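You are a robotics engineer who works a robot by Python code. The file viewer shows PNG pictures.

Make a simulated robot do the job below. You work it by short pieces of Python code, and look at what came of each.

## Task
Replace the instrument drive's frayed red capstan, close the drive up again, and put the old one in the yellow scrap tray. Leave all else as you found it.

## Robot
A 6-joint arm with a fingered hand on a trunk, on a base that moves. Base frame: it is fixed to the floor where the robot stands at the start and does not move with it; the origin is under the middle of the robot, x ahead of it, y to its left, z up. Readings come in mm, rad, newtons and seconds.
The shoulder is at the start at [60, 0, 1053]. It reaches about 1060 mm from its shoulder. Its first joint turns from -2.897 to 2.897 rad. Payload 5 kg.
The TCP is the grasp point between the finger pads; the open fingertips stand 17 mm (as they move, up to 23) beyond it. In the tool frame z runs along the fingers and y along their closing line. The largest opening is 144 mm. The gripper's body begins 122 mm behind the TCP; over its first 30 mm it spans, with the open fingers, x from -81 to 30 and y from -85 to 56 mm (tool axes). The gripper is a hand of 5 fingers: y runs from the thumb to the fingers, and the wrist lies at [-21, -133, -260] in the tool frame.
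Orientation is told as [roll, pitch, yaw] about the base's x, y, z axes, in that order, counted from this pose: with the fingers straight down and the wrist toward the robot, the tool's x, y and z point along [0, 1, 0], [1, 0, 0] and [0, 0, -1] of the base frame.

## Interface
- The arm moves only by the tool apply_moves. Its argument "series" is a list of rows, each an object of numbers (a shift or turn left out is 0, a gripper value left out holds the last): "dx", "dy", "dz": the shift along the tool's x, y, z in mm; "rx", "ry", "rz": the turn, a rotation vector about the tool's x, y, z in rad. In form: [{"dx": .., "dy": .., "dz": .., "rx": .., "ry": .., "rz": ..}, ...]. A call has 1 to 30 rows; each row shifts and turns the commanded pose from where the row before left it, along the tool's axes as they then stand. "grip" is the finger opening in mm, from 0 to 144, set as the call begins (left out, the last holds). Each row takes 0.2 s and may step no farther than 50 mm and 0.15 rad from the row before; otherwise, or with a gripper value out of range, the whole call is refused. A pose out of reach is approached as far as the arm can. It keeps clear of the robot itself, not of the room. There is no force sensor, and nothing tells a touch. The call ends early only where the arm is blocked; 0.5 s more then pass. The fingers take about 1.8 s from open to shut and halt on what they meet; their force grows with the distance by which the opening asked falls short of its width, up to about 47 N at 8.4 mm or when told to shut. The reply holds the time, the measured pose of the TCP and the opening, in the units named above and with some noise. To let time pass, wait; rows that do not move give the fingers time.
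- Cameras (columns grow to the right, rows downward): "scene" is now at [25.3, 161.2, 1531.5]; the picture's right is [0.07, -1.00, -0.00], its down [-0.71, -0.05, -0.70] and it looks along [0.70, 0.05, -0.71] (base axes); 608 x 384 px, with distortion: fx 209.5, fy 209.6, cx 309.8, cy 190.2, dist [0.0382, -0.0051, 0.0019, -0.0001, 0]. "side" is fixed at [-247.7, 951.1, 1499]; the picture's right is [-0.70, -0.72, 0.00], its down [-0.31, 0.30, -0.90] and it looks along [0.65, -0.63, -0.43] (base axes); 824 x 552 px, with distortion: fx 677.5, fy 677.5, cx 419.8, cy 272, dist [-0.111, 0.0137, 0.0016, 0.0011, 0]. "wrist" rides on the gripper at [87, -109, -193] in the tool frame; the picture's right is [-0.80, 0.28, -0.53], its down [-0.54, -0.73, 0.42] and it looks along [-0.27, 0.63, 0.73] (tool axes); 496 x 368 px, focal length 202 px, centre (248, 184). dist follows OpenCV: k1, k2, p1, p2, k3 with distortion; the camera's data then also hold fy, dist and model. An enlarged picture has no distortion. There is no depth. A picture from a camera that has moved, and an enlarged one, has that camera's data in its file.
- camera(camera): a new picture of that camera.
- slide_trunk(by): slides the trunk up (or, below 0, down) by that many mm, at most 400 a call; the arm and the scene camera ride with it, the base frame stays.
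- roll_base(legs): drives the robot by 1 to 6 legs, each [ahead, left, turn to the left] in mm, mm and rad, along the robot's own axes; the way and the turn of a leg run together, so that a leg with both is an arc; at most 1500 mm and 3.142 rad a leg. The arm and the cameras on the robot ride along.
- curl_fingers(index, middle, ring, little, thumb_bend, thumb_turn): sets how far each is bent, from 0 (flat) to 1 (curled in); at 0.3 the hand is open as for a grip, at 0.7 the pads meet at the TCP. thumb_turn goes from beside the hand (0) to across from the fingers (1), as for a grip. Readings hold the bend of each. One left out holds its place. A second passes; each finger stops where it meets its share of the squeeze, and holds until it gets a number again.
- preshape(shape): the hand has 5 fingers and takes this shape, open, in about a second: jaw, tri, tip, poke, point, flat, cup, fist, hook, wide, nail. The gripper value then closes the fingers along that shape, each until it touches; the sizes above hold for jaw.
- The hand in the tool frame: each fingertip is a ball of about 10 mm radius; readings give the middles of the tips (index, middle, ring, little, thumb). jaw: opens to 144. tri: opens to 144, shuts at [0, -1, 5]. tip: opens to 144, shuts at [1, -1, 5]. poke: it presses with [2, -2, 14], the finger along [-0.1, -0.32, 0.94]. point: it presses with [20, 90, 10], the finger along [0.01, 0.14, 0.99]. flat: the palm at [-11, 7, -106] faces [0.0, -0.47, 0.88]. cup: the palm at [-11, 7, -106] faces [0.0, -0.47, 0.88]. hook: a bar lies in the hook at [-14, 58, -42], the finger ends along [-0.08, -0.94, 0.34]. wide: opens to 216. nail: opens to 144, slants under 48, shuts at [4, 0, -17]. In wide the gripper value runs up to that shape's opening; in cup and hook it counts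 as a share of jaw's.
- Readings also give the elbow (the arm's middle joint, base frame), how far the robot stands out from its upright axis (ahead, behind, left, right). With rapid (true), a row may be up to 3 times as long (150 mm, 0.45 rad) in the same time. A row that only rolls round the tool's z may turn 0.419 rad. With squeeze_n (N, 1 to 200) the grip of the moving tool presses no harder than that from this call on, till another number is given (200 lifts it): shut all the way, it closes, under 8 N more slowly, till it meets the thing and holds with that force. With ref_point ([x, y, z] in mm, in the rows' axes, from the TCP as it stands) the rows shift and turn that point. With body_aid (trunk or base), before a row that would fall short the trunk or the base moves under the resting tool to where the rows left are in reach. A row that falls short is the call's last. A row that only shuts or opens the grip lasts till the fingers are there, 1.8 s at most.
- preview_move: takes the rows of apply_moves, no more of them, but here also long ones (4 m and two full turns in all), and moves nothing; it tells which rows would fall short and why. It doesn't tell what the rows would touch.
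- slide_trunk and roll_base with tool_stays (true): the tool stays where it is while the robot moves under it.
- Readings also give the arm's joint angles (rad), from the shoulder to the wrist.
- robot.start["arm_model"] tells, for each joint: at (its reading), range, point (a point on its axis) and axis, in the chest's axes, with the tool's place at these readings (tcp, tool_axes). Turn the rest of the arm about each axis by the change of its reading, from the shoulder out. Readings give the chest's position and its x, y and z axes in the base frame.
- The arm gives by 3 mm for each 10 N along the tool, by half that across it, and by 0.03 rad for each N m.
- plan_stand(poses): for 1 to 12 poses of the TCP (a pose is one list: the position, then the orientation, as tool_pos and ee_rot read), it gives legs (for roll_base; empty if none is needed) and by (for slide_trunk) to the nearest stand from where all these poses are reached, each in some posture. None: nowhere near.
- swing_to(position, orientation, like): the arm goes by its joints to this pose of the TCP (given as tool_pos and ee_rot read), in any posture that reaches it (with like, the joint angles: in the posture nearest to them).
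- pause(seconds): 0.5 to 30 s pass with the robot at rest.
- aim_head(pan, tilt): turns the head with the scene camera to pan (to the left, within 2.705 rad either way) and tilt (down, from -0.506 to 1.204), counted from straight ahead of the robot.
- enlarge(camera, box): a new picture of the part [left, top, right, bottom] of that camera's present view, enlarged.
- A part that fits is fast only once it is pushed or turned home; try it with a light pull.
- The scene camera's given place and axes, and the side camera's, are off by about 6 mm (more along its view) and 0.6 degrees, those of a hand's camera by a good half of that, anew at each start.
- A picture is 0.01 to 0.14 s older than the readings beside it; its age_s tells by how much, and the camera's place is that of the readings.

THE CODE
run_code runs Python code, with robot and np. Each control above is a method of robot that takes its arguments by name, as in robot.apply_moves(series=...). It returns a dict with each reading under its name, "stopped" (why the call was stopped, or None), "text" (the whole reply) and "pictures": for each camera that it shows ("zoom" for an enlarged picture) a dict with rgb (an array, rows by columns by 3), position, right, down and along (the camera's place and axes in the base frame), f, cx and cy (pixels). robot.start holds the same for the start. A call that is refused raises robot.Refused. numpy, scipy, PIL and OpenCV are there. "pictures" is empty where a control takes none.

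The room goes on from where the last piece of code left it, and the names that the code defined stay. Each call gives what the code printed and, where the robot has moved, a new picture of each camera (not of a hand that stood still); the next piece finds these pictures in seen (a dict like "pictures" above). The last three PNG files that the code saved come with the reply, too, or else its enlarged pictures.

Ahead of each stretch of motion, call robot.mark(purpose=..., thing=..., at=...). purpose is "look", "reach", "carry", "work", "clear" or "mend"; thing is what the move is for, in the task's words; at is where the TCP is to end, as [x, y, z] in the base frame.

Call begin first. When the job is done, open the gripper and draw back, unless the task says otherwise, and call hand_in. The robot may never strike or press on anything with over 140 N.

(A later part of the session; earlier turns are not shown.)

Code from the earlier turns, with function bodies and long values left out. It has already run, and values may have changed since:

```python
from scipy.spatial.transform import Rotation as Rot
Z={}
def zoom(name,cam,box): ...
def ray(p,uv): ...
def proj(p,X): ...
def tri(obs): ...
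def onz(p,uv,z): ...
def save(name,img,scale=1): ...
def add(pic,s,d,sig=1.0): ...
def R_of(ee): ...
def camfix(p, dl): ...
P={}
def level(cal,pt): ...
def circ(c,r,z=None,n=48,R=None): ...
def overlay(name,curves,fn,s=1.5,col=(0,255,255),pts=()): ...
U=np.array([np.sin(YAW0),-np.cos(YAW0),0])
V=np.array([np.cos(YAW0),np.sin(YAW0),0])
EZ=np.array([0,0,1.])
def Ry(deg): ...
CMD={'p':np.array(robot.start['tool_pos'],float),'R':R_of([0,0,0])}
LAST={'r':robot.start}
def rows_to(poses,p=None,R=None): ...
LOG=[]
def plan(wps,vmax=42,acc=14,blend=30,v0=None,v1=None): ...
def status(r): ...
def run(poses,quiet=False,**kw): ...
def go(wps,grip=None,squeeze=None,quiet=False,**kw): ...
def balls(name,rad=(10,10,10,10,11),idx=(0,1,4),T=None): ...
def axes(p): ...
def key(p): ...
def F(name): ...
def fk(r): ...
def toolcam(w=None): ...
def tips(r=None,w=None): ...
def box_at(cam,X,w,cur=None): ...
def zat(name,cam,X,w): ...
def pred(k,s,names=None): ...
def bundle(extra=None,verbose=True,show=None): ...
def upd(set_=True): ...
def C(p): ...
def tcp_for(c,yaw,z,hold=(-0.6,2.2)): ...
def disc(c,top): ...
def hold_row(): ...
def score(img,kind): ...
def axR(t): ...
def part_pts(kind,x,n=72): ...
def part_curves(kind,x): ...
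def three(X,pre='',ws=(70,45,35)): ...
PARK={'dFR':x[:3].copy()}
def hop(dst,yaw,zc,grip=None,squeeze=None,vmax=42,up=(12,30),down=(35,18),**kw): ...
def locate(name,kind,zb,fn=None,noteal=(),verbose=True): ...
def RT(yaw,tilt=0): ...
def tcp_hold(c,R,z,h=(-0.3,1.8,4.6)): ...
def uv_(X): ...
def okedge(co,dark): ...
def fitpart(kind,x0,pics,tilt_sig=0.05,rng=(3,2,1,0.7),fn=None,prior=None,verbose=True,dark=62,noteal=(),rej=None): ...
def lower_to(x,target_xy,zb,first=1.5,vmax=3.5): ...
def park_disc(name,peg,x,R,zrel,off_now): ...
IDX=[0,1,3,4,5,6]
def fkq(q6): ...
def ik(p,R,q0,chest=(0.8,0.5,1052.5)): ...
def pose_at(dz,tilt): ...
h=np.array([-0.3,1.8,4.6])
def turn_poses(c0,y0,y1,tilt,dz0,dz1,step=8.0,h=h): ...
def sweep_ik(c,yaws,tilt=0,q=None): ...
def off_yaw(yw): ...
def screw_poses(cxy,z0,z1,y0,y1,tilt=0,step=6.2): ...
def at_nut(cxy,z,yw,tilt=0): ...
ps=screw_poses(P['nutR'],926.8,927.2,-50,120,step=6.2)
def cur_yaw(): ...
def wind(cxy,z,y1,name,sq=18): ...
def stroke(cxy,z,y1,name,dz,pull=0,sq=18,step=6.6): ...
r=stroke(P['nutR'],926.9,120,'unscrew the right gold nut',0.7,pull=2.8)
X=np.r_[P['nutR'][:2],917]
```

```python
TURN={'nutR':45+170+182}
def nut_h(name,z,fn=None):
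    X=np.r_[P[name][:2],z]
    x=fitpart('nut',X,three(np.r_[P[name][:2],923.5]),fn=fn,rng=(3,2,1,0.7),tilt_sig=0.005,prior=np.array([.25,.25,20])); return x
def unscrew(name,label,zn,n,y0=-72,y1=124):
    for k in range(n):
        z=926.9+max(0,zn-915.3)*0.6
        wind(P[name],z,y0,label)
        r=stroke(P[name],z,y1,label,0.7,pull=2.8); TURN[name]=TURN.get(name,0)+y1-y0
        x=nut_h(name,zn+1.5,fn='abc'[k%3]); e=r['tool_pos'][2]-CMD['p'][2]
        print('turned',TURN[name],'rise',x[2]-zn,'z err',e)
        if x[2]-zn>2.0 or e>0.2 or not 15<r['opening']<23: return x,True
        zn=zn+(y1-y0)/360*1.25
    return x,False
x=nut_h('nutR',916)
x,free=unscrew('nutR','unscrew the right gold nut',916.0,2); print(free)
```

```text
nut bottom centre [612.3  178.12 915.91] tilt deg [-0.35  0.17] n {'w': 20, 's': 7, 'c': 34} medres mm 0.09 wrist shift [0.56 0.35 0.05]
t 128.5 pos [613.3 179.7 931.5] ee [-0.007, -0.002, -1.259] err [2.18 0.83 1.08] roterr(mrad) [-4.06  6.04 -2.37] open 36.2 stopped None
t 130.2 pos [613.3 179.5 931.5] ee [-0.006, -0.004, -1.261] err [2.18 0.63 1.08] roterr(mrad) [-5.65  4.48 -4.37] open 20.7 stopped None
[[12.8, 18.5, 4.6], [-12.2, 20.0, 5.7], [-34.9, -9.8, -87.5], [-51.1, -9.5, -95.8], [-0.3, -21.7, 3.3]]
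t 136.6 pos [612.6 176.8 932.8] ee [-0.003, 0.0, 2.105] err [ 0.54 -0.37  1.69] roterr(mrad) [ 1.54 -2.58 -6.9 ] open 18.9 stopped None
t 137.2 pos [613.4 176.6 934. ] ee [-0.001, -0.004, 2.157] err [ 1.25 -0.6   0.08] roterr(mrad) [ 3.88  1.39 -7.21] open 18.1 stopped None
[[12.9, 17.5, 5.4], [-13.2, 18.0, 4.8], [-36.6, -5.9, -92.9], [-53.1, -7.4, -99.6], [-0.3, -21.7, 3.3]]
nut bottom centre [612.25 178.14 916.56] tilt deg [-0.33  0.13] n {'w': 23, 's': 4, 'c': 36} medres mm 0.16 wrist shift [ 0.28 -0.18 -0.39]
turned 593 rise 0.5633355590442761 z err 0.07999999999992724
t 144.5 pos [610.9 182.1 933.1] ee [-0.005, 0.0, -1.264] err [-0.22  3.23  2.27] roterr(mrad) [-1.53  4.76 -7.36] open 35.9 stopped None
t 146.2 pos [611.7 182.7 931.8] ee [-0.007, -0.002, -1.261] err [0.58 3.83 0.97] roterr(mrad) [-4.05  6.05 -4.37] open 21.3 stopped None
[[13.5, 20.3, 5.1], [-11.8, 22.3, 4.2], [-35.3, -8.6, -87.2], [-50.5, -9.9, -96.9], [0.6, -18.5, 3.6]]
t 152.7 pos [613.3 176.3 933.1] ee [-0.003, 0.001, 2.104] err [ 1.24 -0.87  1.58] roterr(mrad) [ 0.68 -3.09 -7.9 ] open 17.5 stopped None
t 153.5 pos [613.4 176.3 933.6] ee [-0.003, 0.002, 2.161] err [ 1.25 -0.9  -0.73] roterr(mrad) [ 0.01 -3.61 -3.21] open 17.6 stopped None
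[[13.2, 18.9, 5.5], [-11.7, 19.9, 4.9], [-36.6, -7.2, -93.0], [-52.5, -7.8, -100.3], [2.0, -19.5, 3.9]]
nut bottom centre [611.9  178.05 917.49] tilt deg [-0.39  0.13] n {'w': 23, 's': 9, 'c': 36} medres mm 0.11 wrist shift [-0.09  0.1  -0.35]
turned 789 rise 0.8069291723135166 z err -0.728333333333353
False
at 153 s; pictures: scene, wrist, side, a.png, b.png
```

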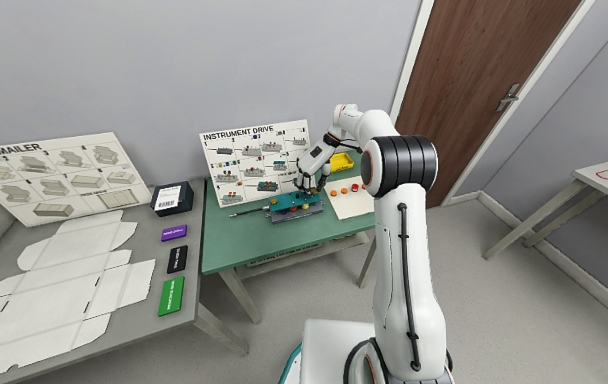

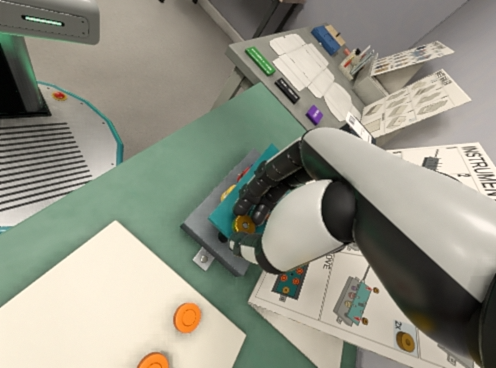

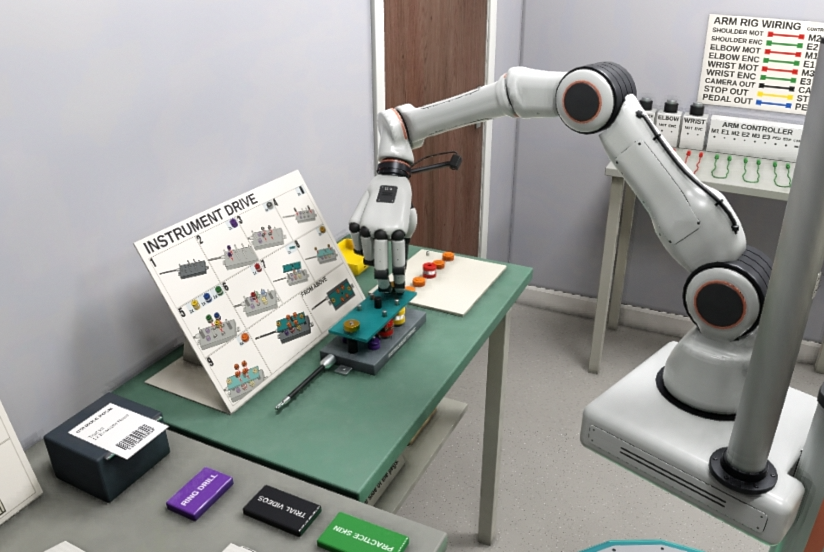

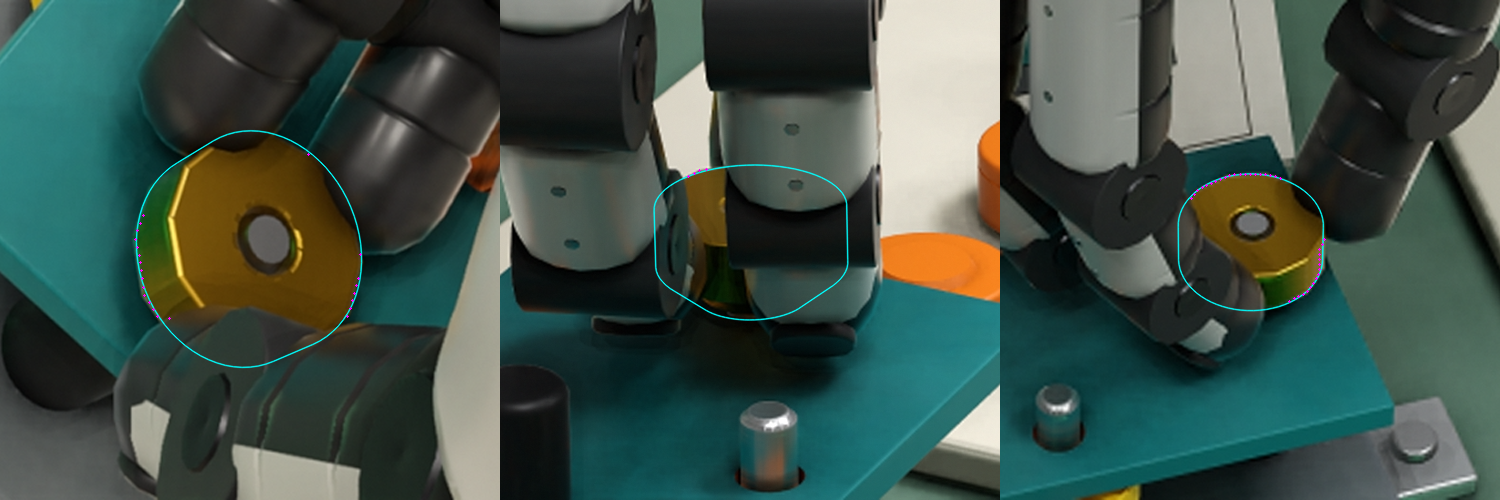

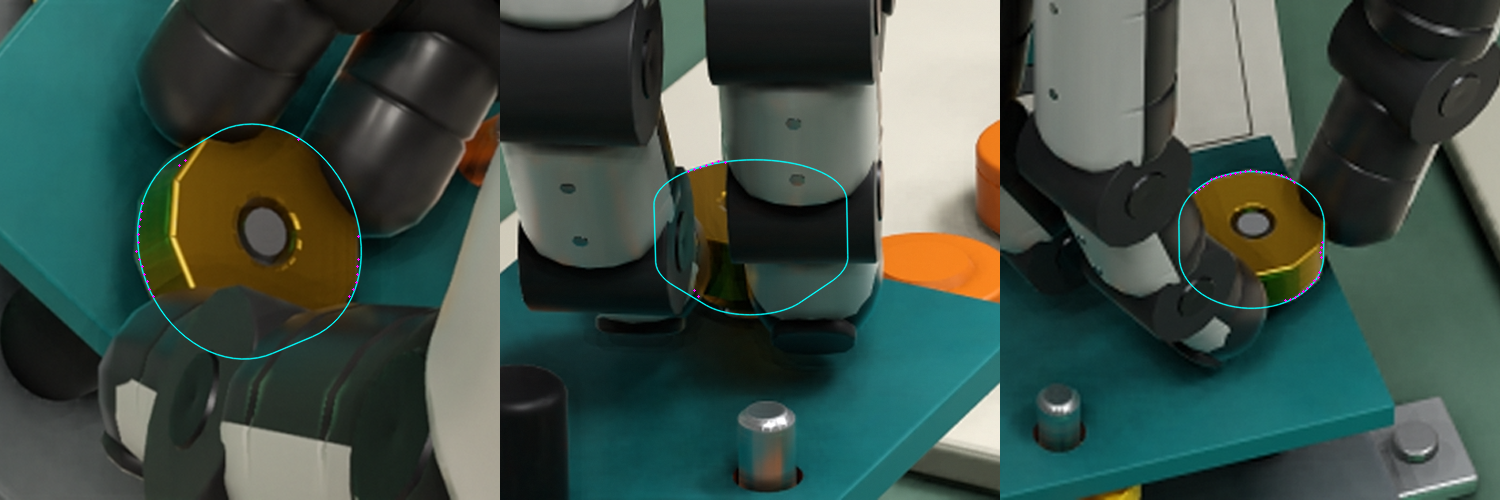

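```python
import datetime; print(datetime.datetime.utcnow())
def off_yaw(yw): return np.array([0.7,np.interp(yw,[-72,-50,0,60,125],[1.8,0.9,-1.2,-1.5,-0.6]),1.5])
def unscrew(name,label,zn,n,y0=-68,y1=120):
    for k in range(n):
        z=max(926.9,zn+10.2)
        wind(P[name],z,y0,label)
        r=stroke(P[name],z,y1,label,0.65,pull=2.8); TURN[name]=TURN.get(name,0)+y1-y0
        zn=zn+(y1-y0)/360*1.25
        x=nut_h(name,zn+0.8,fn='abc'[k%3]); e=r['tool_pos'][2]-CMD['p'][2]
        print('turned',TURN[name],'above thread height',x[2]-zn,'z err',e)
        if x[2]-zn>1.2 or not 15<r['opening']<23: return x,True,zn
    return x,False,zn
x,free,zn=unscrew('nutR','unscrew the right gold nut',917.4,3); print(free,zn)
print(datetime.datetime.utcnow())
```

```text
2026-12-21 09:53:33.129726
t 160.5 pos [612.3 182.7 932.1] ee [0.001, -0.003, -1.2] err [1.3  4.89 1.4 ] roterr(mrad) [ -2.42  -2.04 -13.17] open 37.0 stopped None
t 162.4 pos [612.  180.6 931.2] ee [-0.004, -0.001, -1.195] err [1.   2.79 0.5 ] roterr(mrad) [-2.41  3.34 -8.18] open 20.0 stopped None
[[12.8, 18.5, 6.3], [-12.3, 19.8, 4.9], [-35.3, -8.6, -87.5], [-50.9, -10.2, -96.7], [-0.1, -19.9, 3.9]]
t 168.8 pos [612.8 178.1 934.1] ee [-0.003, 0.001, 2.089] err [0.77 1.48 1.35] roterr(mrad) [ 0.63 -3.1  -5.39] open 18.9 stopped None
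t 169.1 pos [612.7 177.8 934.3] ee [0.0, 0.001, 2.087] err [0.67 1.18 0.15] roterr(mrad) [-0.87 -0.5  -7.4 ] open 19.3 stopped None
[[11.4, 18.2, 5.8], [-12.5, 19.1, 5.1], [-36.1, -5.9, -93.5], [-51.6, -7.9, -101.0], [1.4, -21.2, 3.7]]
nut bottom centre [611.73 178.03 918.31] tilt deg [-0.39  0.2 ] n {'w': 28, 's': 6, 'c': 34} medres mm 0.12 wrist shift [-0.86  0.45 -0.34]
turned 977 above thread height 0.2533169660655403 z err 0.14999999999997726
t 176.2 pos [611.7 182.  931.3] ee [0.002, 0.002, -1.192] err [ 0.7   4.19 -0.05] roterr(mrad) [ 2.6  -1.11 -5.18] open 37.4 stopped None
t 178.3 pos [612.1 181.6 931.5] ee [0.002, 0.001, -1.195] err [1.1  3.79 0.15] roterr(mrad) [ 1.67 -1.49 -8.18] open 20.0 stopped None
[[12.5, 17.9, 5.8], [-12.9, 19.5, 5.6], [-35.0, -8.2, -89.9], [-52.0, -9.1, -97.9], [0.5, -20.3, 4.4]]
t 184.7 pos [613.1 178.5 932.9] ee [0.002, -0.002, 2.083] err [ 1.07  1.88 -0.5 ] roterr(mrad) [  0.75   2.73 -11.39] open 18.2 stopped None
t 185.1 pos [613.1 178.4 933.2] ee [0.003, -0.002, 2.083] err [ 1.07  1.78 -1.6 ] roterr(mrad) [  0.25   3.6  -11.39] open 18.2 stopped None
[[12.6, 17.4, 5.6], [-12.1, 17.5, 5.4], [-35.7, -5.6, -92.5], [-52.5, -7.9, -100.1], [2.3, -20.8, 3.8]]
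nut bottom centre [612.14 178.1  918.59] tilt deg [-0.22  0.1 ] n {'w': 1, 's': 6, 'c': 35} medres mm 0.11 wrist shift [0.11 0.4  0.26]
turned 1165 above thread height -0.11151017635347671 z err -1.60277777777776
t 192.2 pos [611.7 181.5 932.1] ee [-0.004, 0.002, -1.194] err [0.7  3.69 0.09] roterr(mrad) [ 0.37  4.46 -7.17] open 37.0 stopped None
t 193.9 pos [611.9 181.5 932. ] ee [-0.004, 0.0, -1.194] err [ 0.9   3.69 -0.01] roterr(mrad) [-1.49  3.71 -7.18] open 20.1 stopped None
[[12.2, 20.0, 5.0], [-13.3, 20.7, 5.4], [-35.5, -9.9, -84.4], [-51.3, -11.5, -94.6], [-0.8, -18.7, 3.9]]
t 200.3 pos [613.7 178.  932.9] ee [0.003, 0.003, 2.083] err [ 1.67  1.38 -1.16] roterr(mrad) [ -4.09   1.12 -11.4 ] open 20.1 stopped None
t 200.8 pos [613.5 177.6 933.3] ee [0.005, 0.003, 2.085] err [ 1.47  0.98 -2.16] roterr(mrad) [-5.08  2.85 -9.4 ] open 20.4 stopped None
[[11.6, 19.0, 5.2], [-13.2, 18.8, 5.3], [-35.0, -6.2, -93.2], [-51.7, -8.2, -100.4], [1.2, -19.9, 4.1]]
nut bottom centre [612.15 178.09 919.28] tilt deg [-0.29  0.25] n {'w': 21, 's': 6, 'c': 33} medres mm 0.11 wrist shift [0.27 0.56 0.05]
turned 1353 above thread height -0.07891882840726794 z err -2.1555555555556793
False 919.3583333333335
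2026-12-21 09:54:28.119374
at 201 s; pictures: scene, wrist, side, a.png, b.png, c.png
```

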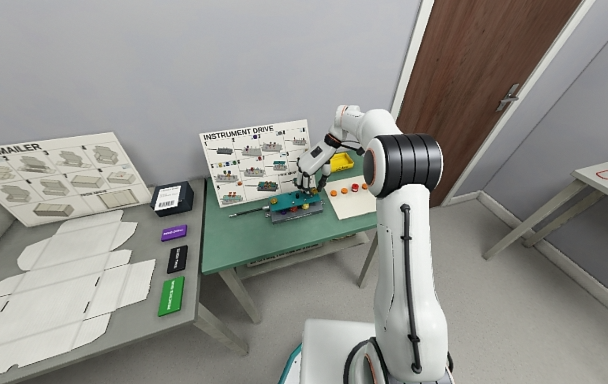

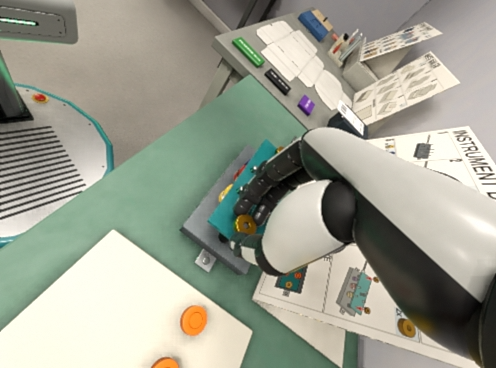

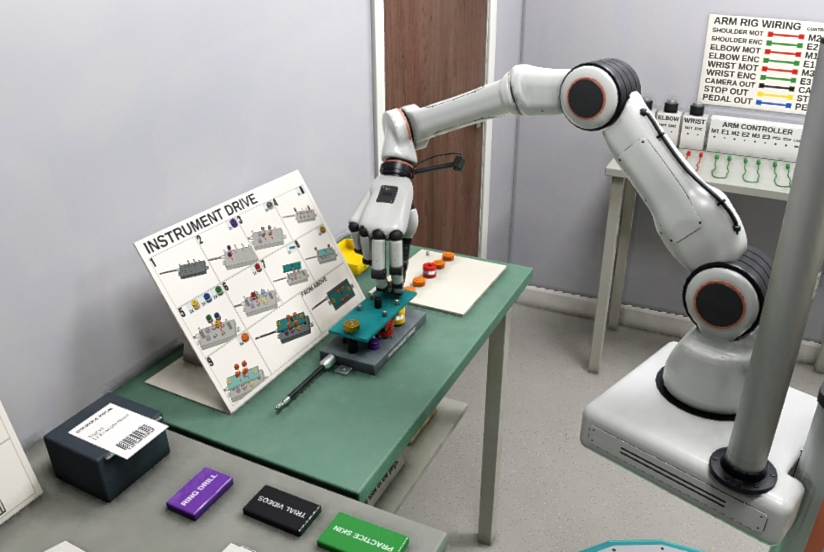

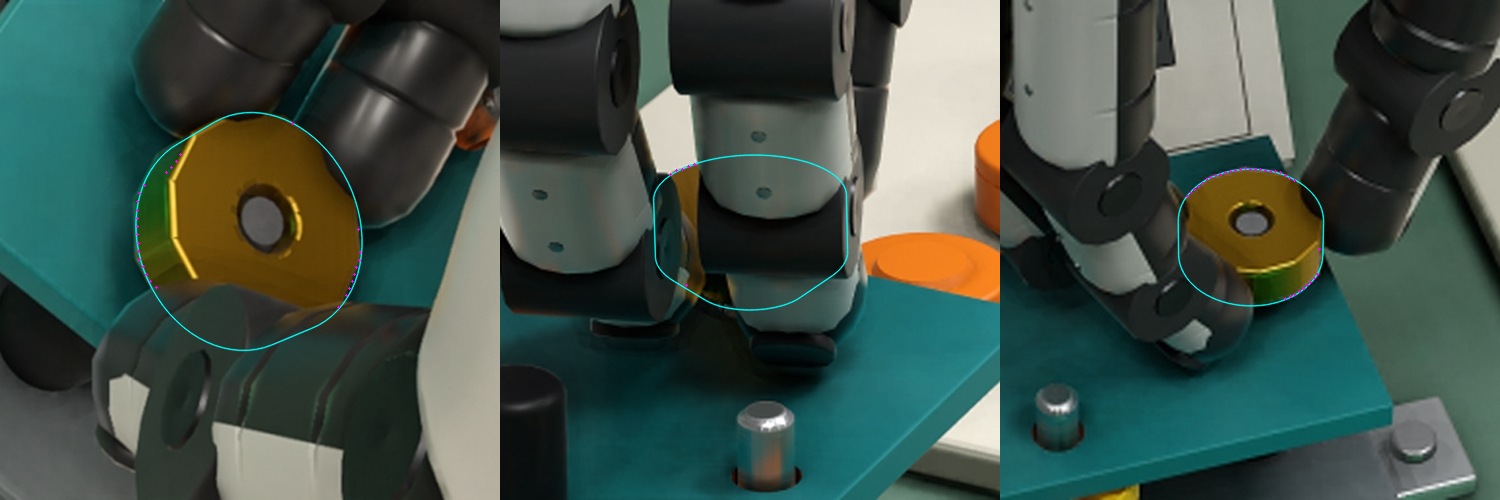

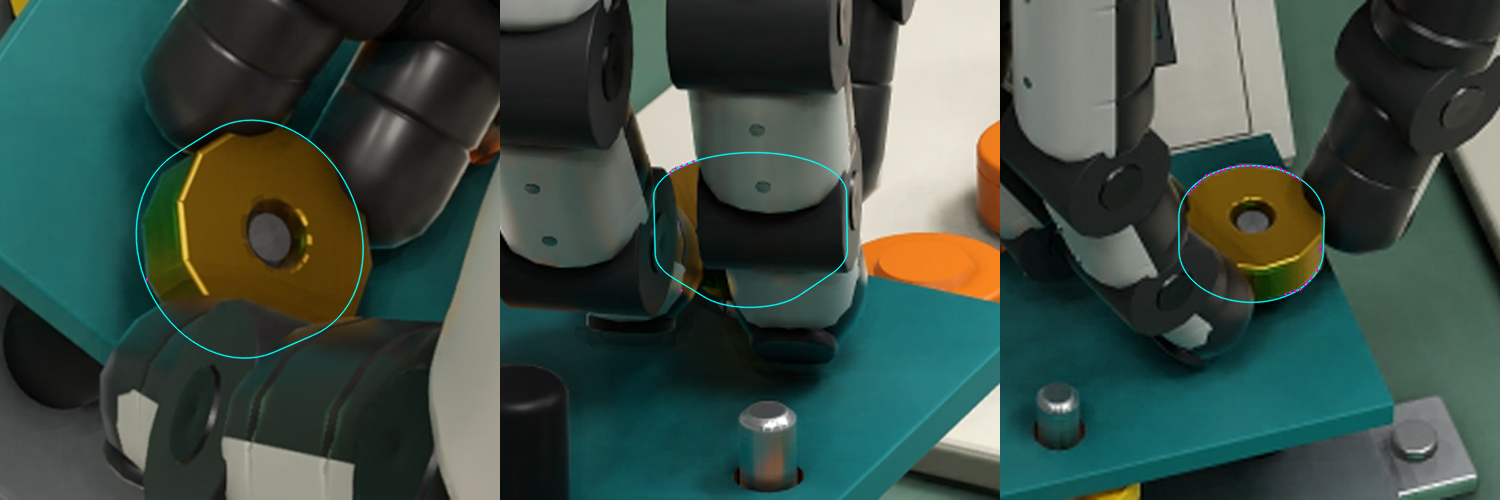

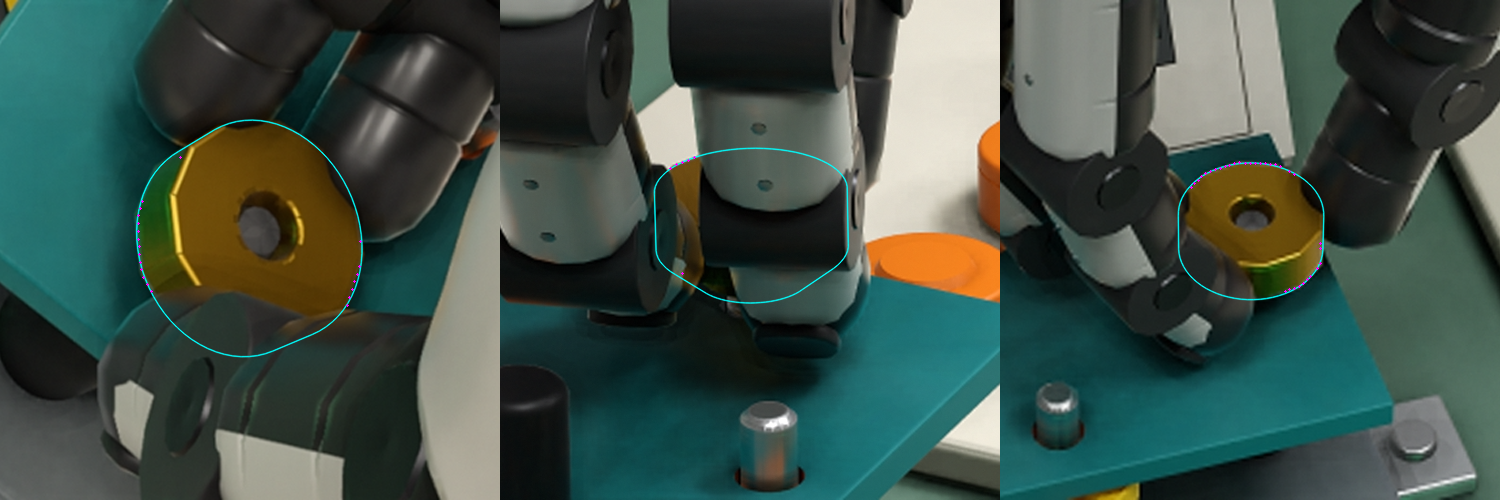

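```python
print(LAST['r']['text'])
def rows_to(poses,p=None,R=None,end=False):
    p=CMD['p'] if p is None else p; R=CMD['R'] if R is None else R; rows=[]
    for q,Q in poses:
        d=np.round(R.T@(q-p),1); w=np.round(Rot.from_matrix(R.T@Q).as_rotvec(),3)
        rows.append(dict(zip(('dx','dy','dz','rx','ry','rz'),[float(x)+0.0 for x in (*d,*w)]))); p,R=p+R@d,R@Rot.from_rotvec(w).as_matrix()
    return (rows,p,R) if end else rows
def run(poses,quiet=False,**kw):
    n=-(-len(poses)//30); m=-(-len(poses)//n)
    for i in range(0,len(poses),m):
        rows,p,R=rows_to(poses[i:i+m],end=True)
        r=robot.apply_moves(series=rows,**kw)
        CMD['p'],CMD['R']=p,R; LAST['r']=r
        LOG.append((p.copy(),R.copy(),{k:v for k,v in r.items() if k!='pictures'}))
        if not quiet: status(r)
        if r['stopped']: print(r['text']); raise RuntimeError('stopped')
    return r
CMD['p']=CMD['p']+[0.3,2.1,-1.3]; CMD['R']=Rot.from_rotvec([0,0,-0.009]).as_matrix()@CMD['R']
print(sweep_ik(np.r_[P['nutR'][:2],930],np.arange(120,-101,-20))[-3:])
def unscrew(name,label,zn,n,y0=-92,y1=124):
    for k in range(n):
        z=max(926.9,zn+10.0)
        wind(P[name],z,y0,label)
        r=stroke(P[name],z,y1,label,(y1-y0)/360*1.25,pull=2.6,step=7.9); TURN[name]=TURN.get(name,0)+y1-y0
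        zn=zn+(y1-y0)/360*1.25
        x=nut_h(name,zn+0.8,fn='abc'[k%3]); e=r['tool_pos'][2]-CMD['p'][2]
        print('turned',TURN[name],'above thread height',x[2]-zn,'z err',e)
        if x[2]-zn>1.2 or not 15<r['opening']<23: return x,True,zn
    return x,False,zn
x,free,zn=unscrew('nutR','unscrew the right gold nut',919.3,2); print(free,zn)
```

```text
t: 200.8
tool_pos: [613.5, 177.6, 933.3]
ee_rot: [0.005, 0.003, 2.085]
opening: 20.4
shape: tri
bend: [0.65, 0.65, 1.0, 1.0, 0.65, 1.0]
fingertips: [[11.6, 19.0, 5.2], [-13.2, 18.8, 5.3], [-35.0, -6.2, -93.2], [-51.7, -8.2, -100.4], [1.2, -19.9, 4.1]]
joint angles: [-0.112, 0.648, 0.0, 1.304, 0.023, 1.801, -2.67]
elbow: [301.4, 25.0, 1313.3]
joints allow a turn about the tool's z of: [1.571, -0.175]
trunk travel left (down, up): [-462.0, 128.0]
robot x, y, heading: [-0.9, -3.0, -0.001]
stands out: [766.0, 319.0, 319.0, 319.0]
chest position: [2.1, 0.5, 1052.5]
chest axes: [[1.0, 0.0, -0.0013], [0.0, 1.0, -0.0003], [0.0013, 0.0003, 1.0]]
head pan, tilt: [0.065, 0.794]
[[ -60.     -0.55    0.39    1.7    -1.1     1.39    1.53    0.  ]
 [ -80.     -0.54    0.51    1.52   -1.12    1.69    1.62    0.  ]
 [-100.     -0.52    0.64    1.32   -1.14    1.99    1.69    0.  ]]
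t 208.4 pos [612.5 177.7 934.4] ee [-0.005, -0.007, -1.61] err [0.74 0.06 2.04] roterr(mrad) [-6.81  5.26 -4.41] open 35.0 stopped None
t 210.1 pos [612.1 178.1 934.2] ee [-0.005, -0.005, -1.609] err [0.34 0.46 1.84] roterr(mrad) [-4.81  5.18 -3.41] open 15.9 stopped None
[[12.5, 17.4, 6.4], [-11.7, 18.4, 6.3], [-34.8, -8.9, -89.0], [-51.0, -9.4, -96.9], [-0.6, -21.0, 4.3]]
t 214.0 pos [611.1 179.1 934.1] ee [-0.004, 0.001, 0.41] err [1.52 0.6  1.34] roterr(mrad) [-4.07 -0.68 -2.39] open 15.2 stopped None
t 217.3 pos [612.5 178.2 938.1] ee [-0.001, 0.0, 2.162] err [0.33 1.56 2.34] roterr(mrad) [ 0.56 -0.83 -2.4 ] open 14.7 stopped None
[[12.5, 17.4, 6.4], [-11.7, 18.4, 6.3], [-34.4, -6.0, -93.7], [-51.9, -7.3, -100.1], [0.4, -20.6, 5.0]]
nut bottom centre [611.99 178.46 921.93] tilt deg [-0.33  0.24] n {'w': 22, 's': 7, 'c': 36} medres mm 0.11 wrist shift [-0.16  0.28  0.  ]
turned 1569 above thread height 1.880013178590275 z err 2.344444444444207
True 920.05
at 217 s; pictures: scene, wrist, side, a.png
```

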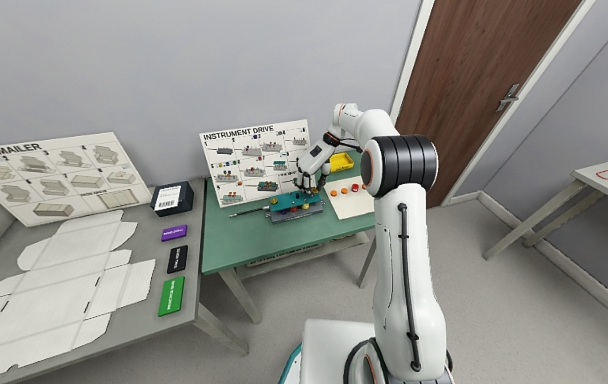

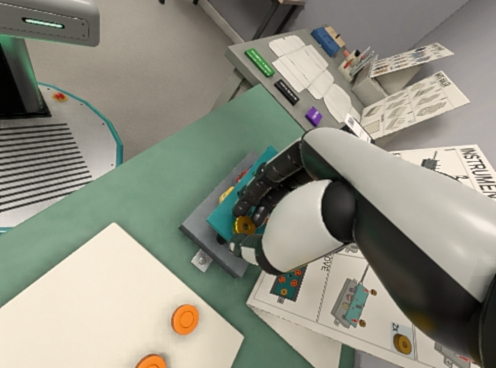

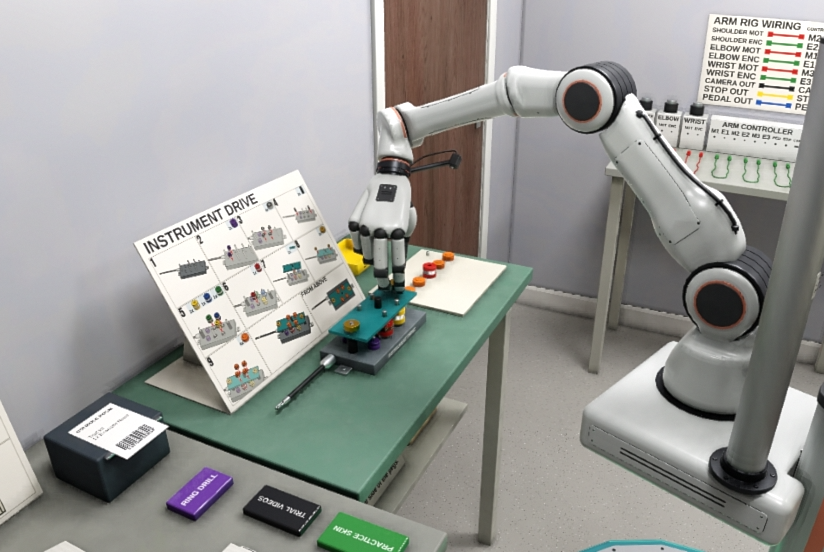

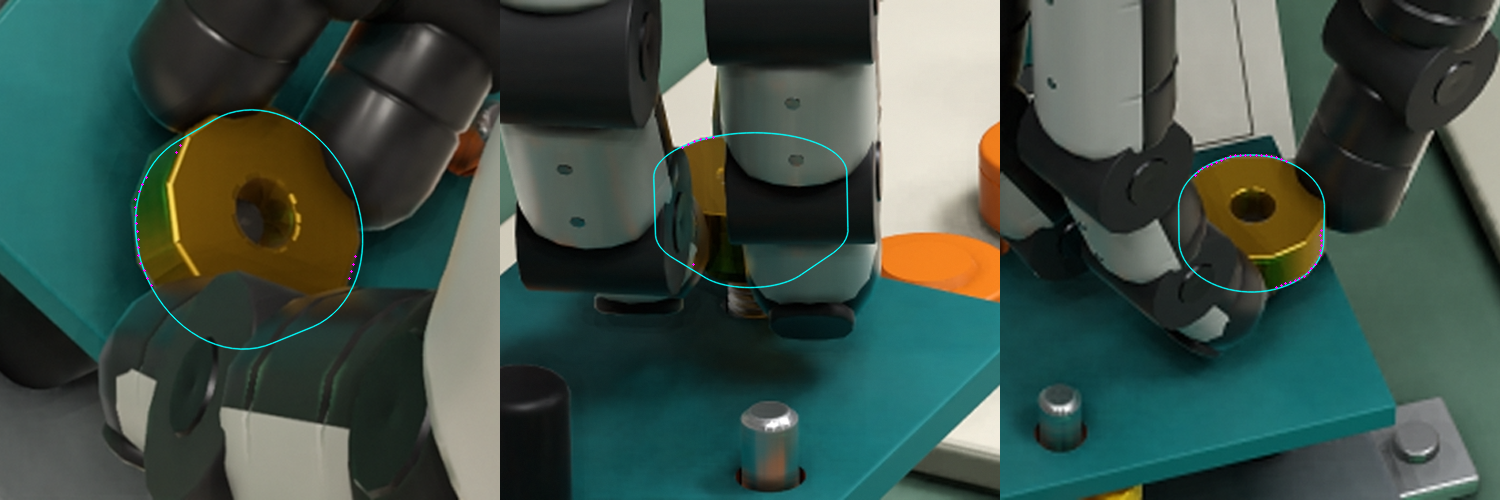

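```python
NP={'nutR':P['p1']+U*25+V*58,'nutL':P['p1']+U*80+V*58}
print(CMD['R'].T@(x[:3]-CMD['p']-[0.5,0.5,1.8]))
hl=np.array([-0.3,1.8,(CMD['R'].T@(x[:3]-CMD['p']-[0.5,0.5,1.8]))[2]])
R=RT(36,0); X=np.r_[NP['nutR'][:2],864]; tgt=X-R@hl-[0.8,-1.7,1.0]
robot.mark(purpose='carry',thing='right gold nut to the mat',at=[float(a) for a in tgt-EZ*8])
r=go([(CMD['p']+EZ*10,CMD['R'])],vmax=4,acc=1.5,v0=2.5,v1=4); print(r['fingertips'])
X1=np.r_[P['nutR'][:2],932]
x=fitpart('nut',X1,three(X1+EZ*2),fn='a',tilt_sig=0.02)
assert abs(x[2]-932)<2
r=hop(tgt,R,966,up=(10,25),down=(55,45),vmax=40,acc=11); print(r['fingertips'])
x=fitpart('nut',X,three(X+EZ*8),fn='b',tilt_sig=0.03)
zat('s','side',P['nutR']-EZ*8,30); overlay('s',[],'c',1.2,pts=[P['nutR'],np.r_[P['nutR'][:2],914.3],np.r_[P['nutR'][:2],919.5]])
```

```text
[-0.17  1.47 15.63]
t 218.3 pos [613.  177.2 946.7] ee [-0.003, -0.001, 2.162] err [0.83 0.56 0.94] roterr(mrad) [ 2.5  -1.93 -2.4 ] open 14.7 stopped None
[[12.5, 17.4, 6.4], [-11.7, 18.4, 6.3], [-34.4, -6.0, -93.7], [-51.9, -7.3, -100.1], [0.4, -20.6, 5.0]]
nut bottom centre [611.97 177.8  932.71] tilt deg [-1.28  1.64] n {'w': 16, 's': 11, 'c': 40} medres mm 0.11 wrist shift [ 0.96  0.2  -0.11]
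t 222.3 pos [728.1  92.  878.5] ee [-0.003, 0.002, 0.631] err [ 1.62  0.82 -0.16] roterr(mrad) [-3.6  -0.15  2.61] open 14.4 stopped None
[[11.6, 17.0, 6.2], [-11.7, 18.4, 6.3], [-34.4, -6.0, -93.7], [-51.9, -7.3, -100.1], [-0.2, -20.6, 3.5]]
nut bottom centre [727.32  92.01 863.67] tilt deg [-0.34  3.05] n {'w': 28, 's': 25, 'c': 5} medres mm 0.1 wrist shift [ 0.18 -0.03  0.02]
at 222 s; pictures: scene, wrist, side, a.png, b.png, c.png
```

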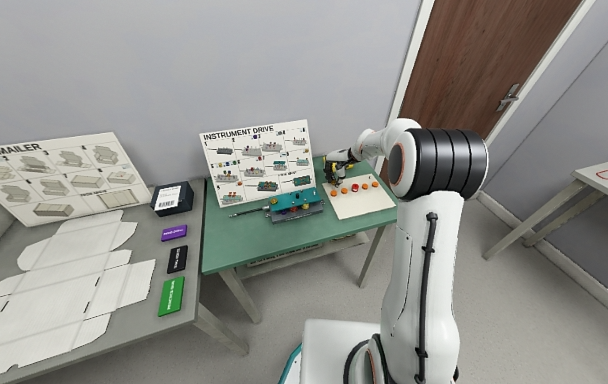

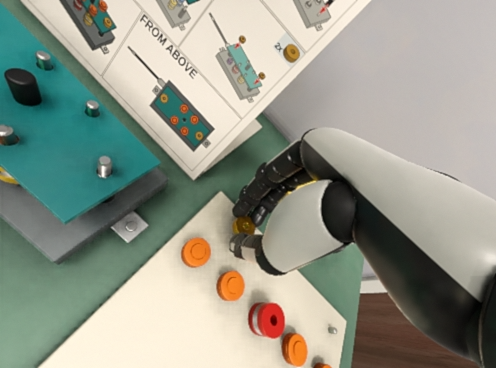

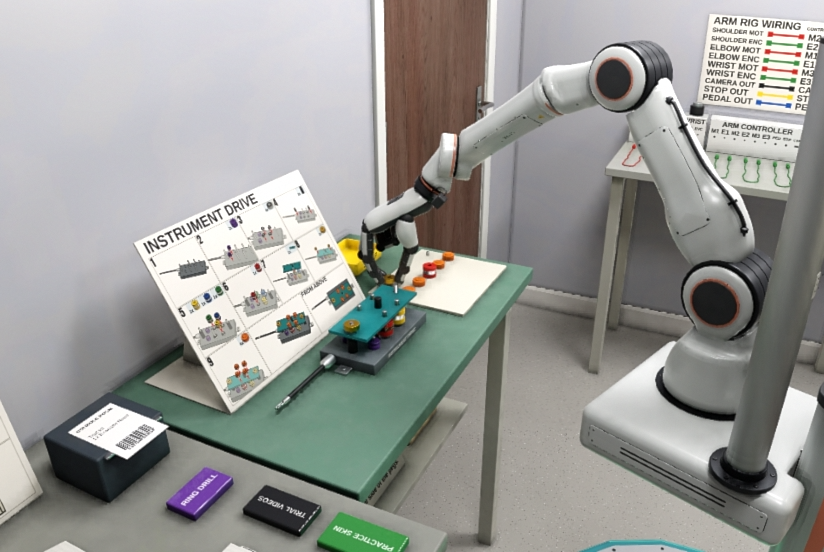

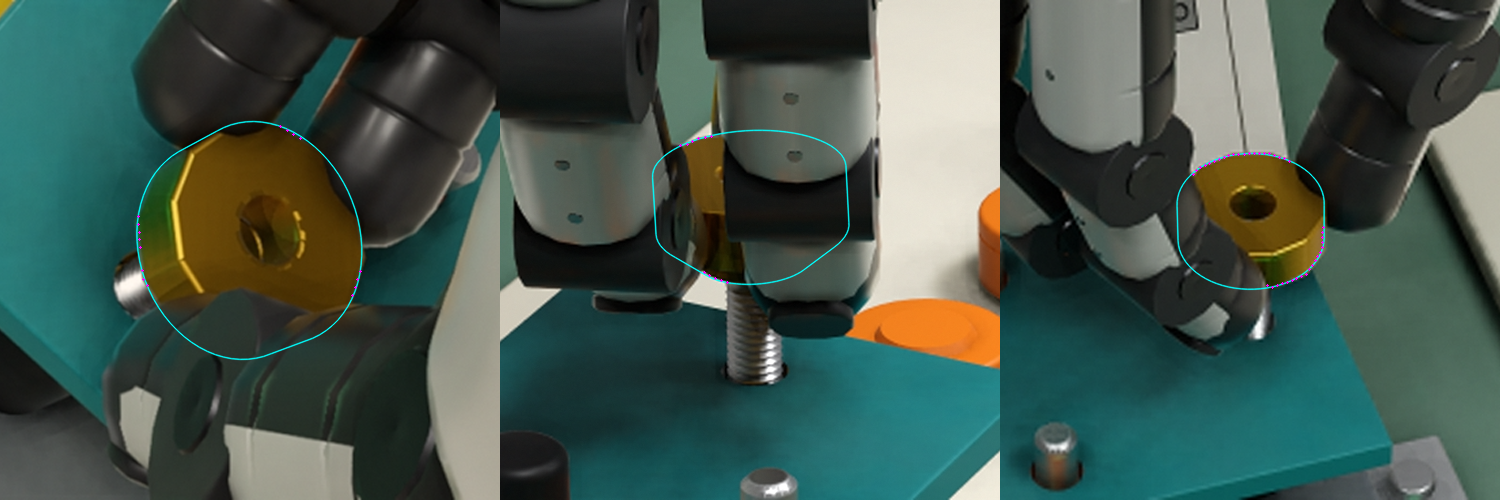

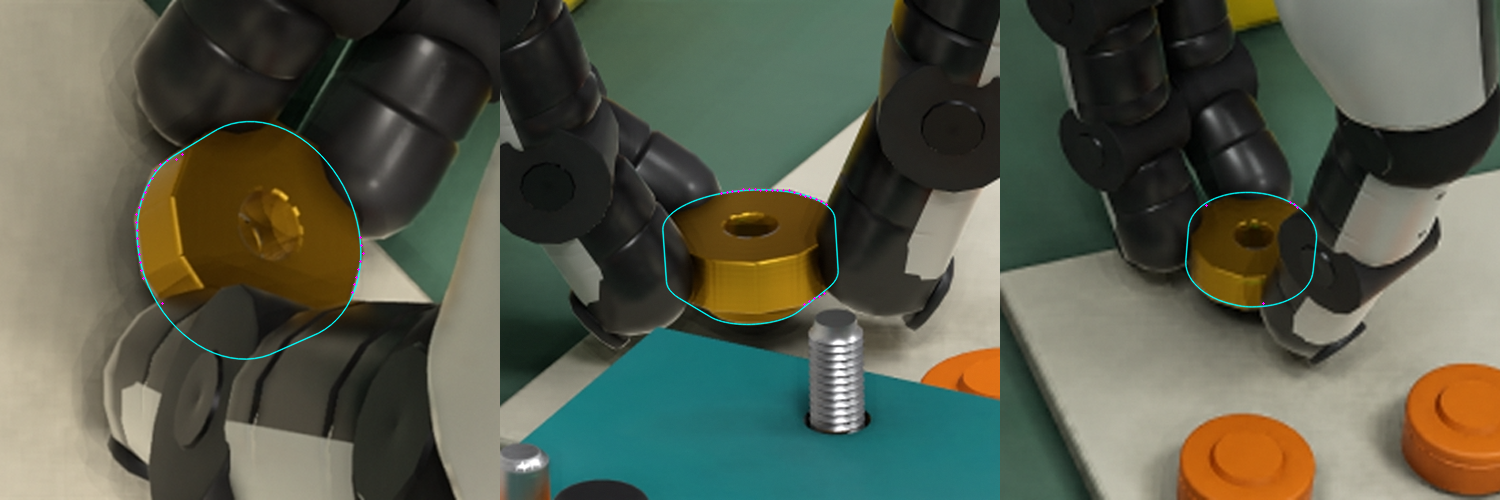

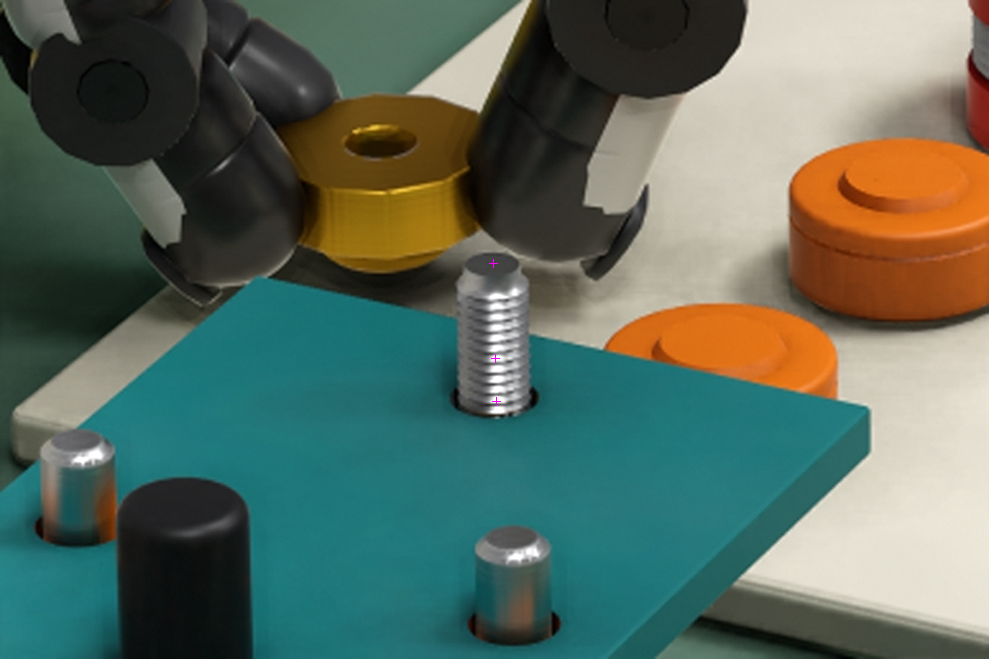

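```python
r=go([(CMD['p']-EZ*3.8,CMD['R'])],vmax=2,acc=1,v0=2,v1=2)
robot.mark(purpose='clear',thing='right gold nut on the mat',at=[float(a) for a in CMD['p']])
r=run(hold_row(),grip=35)
X=np.r_[x[:2],858]
x=fitpart('nut',X,three(X+EZ*8),fn='a',tilt_sig=0.05); PARK['nutR']=x[:3].copy()
def off_yaw(yw): return np.array([0.7,np.interp(yw,[-92,-50,0,60,125],[1.0,0.6,-0.6,-0.5,0.3]),1.6])
q=np.array(LAST['r']['joint angles'])[IDX]
print(sweep_ik(np.r_[P['nutL'][:2],927],np.arange(30,-101,-20),q=q)[-2:]); print(sweep_ik(np.r_[P['nutL'][:2],927],np.arange(30,131,20),q=q)[-2:])
pg,R=at_nut(P['nutL'],925.6,-92,-3)
robot.mark(purpose='reach',thing='left gold nut of the instrument drive',at=[float(a) for a in pg])
wps=[(np.r_[CMD['p'][:2],968],CMD['R']),(np.r_[P['knob'][:2]-V[:2]*5,972],RT(-30,0)),(np.r_[pg[:2],968],R),(pg+EZ*19,R)]
ps=plan(wps,blend=[(55,50),(60,60),(35,14)])
print(robot.preview_move(series=rows_to(ps))['text'][:60])
r=run(ps)
t=locate('nutL','nut',914.6,fn='b'); print(pg+off_yaw(-92))
```

```text
t 223.1 pos [727.3  92.5 876.3] ee [0.0, 0.001, 0.627] err [0.82 1.32 1.44] roterr(mrad) [-0.59  0.81 -1.4 ] open 14.4 stopped None
t 224.6 pos [727.3  92.8 876.4] ee [-0.002, 0.003, 0.631] err [0.82 1.62 1.54] roterr(mrad) [-3.38  1.25  2.61] open 37.8 stopped None
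nut bottom centre [726.98  91.67 859.12] tilt deg [1.85 2.16] n {'w': 81, 's': 74, 'c': 33} medres mm 0.17 wrist shift [ 0.18  0.06 -0.64]
[[-70.    -0.81   0.6    1.39  -1.13   1.8    1.62   0.  ]
 [-90.    -0.78   0.73   1.18  -1.17   2.11   1.68   0.  ]]
[[110.    -0.36   0.53   1.49   0.29   1.43  -2.26   0.  ]
 [130.    -0.38   0.66   1.29   0.08   1.74  -2.58   0.  ]]
every row is in reach
fingertips at the last pose, as now be
t 229.5 pos [556.8 333.4 949.5] ee [0.0, -0.053, -1.609] err [2.26 0.84 1.95] roterr(mrad) [-0.26 -0.17 -3.11] open 37.8 stopped None
nut bottom centre [553.85 333.02 914.45] tilt deg [0. 0.] n {'w': 47} medres mm 0.11 wrist shift [0. 0. 0.]
tcp by camera data [555.82 335.25 949.49] by landmark [556.83 333.78 949.64] minus cmd [2.29 1.21 2.1 ]
[555.22 333.58 930.1 ]
at 230 s; pictures: scene, wrist, side, a.png, b.png
```

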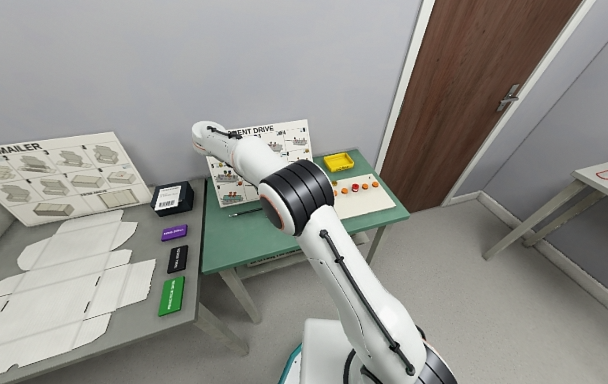

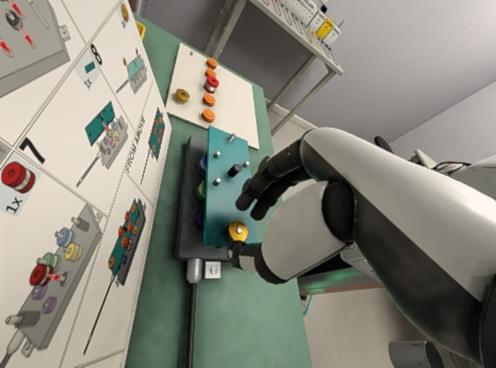

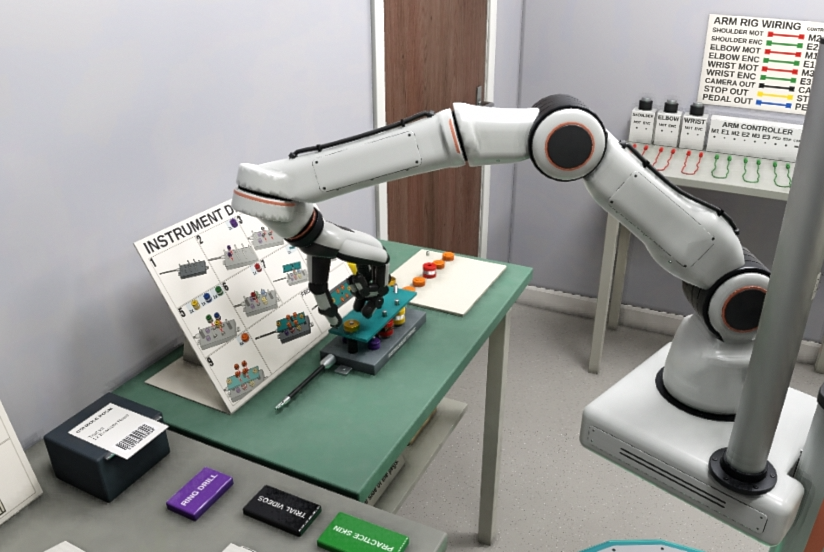

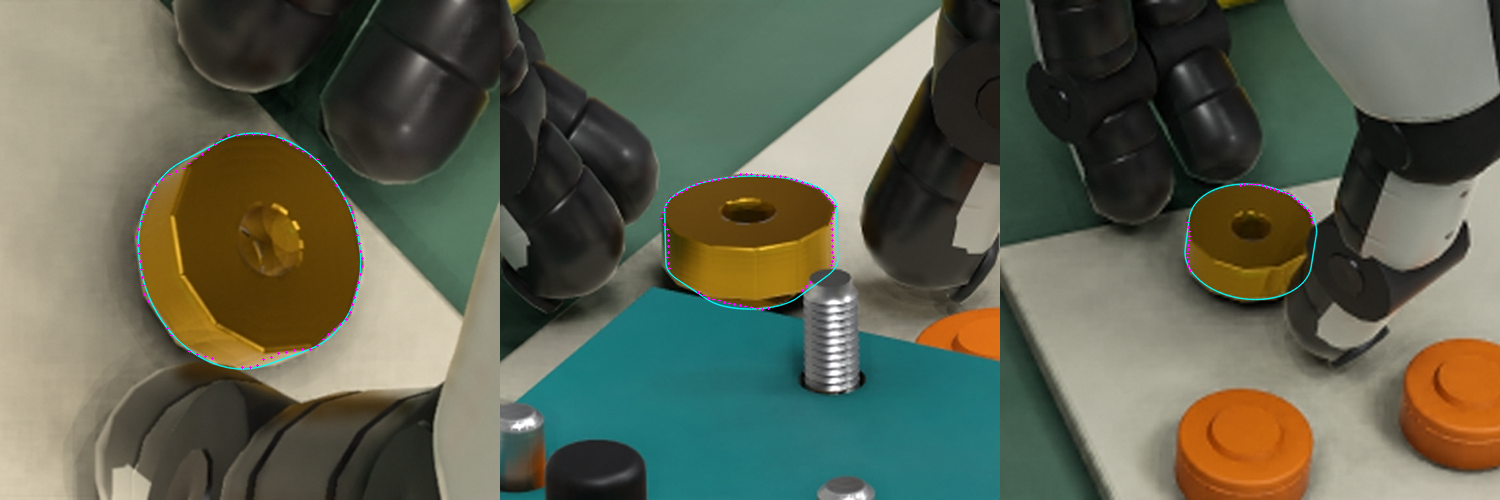

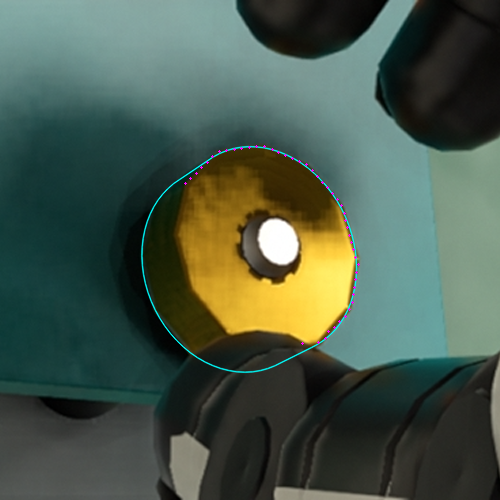

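```python
def off_yaw(yw): return np.array([np.interp(yw,[-92,0],[1.5,0.8]),np.interp(yw,[-92,-50,0,60,125],[1.1,0.7,-0.3,-0.3,0.3]),1.7])
pg,R=at_nut(P['nutL'],925.6,-92,-3)
r=go([(pg+EZ*12,R),(pg,R)],vmax=7,acc=3,v0=5,v1=2,blend=3,grip=34)
t=locate('nutL','nut',914.6,verbose=False); print(pg+off_yaw(-92))
r=run(hold_row()*2,grip=0,squeeze_n=26); print(r['fingertips'])
zat('w0','wrist',np.r_[P['nutL'][:2],924],70)
ps=[]
for p_,R_ in screw_poses(P['nutL'],926,926,-92,124,step=7.9):
    yw=np.degrees(np.arctan2(R_[1,1],R_[0,1]))
    ps.append(at_nut(P['nutL'],np.interp(yw,[-92,-70,-40,124],[925.6,925.6,926.7,927.3]),yw,np.interp(yw,[-70,-40],[-3,0])))
robot.mark(purpose='work',thing='unscrew the left gold nut',at=[float(a) for a in ps[-1][0]])
r=run(ps); print(r['fingertips']); TURN['nutL']=216
x=nut_h('nutL',915.3,fn='a')
save('b',np.hstack([Z['w0']['rgb'],Z['w']['rgb']]),1.3)
```

```text
t 230.8 pos [555.2 334.1 930.3] ee [0.0, -0.053, -1.607] err [1.47 1.62 1.87] roterr(mrad) [-0.26 -0.17 -1.11] open 33.9 stopped None
tcp by camera data [554.61 334.31 930.59] by landmark [555.95 334.72 930.95] minus cmd [2.22 2.24 2.53]
[555.22 333.58 930.1 ]
t 232.1 pos [555.2 334.4 930.2] ee [-0.001, -0.055, -1.605] err [1.47 1.92 1.77] roterr(mrad) [-2.23  0.9   0.84] open 20.3 stopped None
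[[11.6, 19.3, 5.8], [-12.1, 18.9, 4.8], [-35.1, -9.7, -81.8], [-51.6, -10.8, -90.8], [-0.6, -20.2, 4.4]]
t 238.5 pos [555.8 331.1 931.7] ee [-0.008, 0.0, 2.159] err [1.01 1.55 1.49] roterr(mrad) [ 4.35 -7.   -4.88] open 18.0 stopped None
[[13.9, 18.2, 4.5], [-12.1, 18.2, 4.8], [-35.2, -6.4, -92.4], [-52.2, -7.8, -100.1], [1.0, -20.8, 4.6]]
nut bottom centre [554.51 331.9  915.78] tilt deg [-0.48  0.2 ] n {'w': 28, 's': 6, 'c': 33} medres mm 0.15 wrist shift [-0.5   0.36 -0.07]
at 239 s; pictures: scene, wrist, side, a.png, b.png
```

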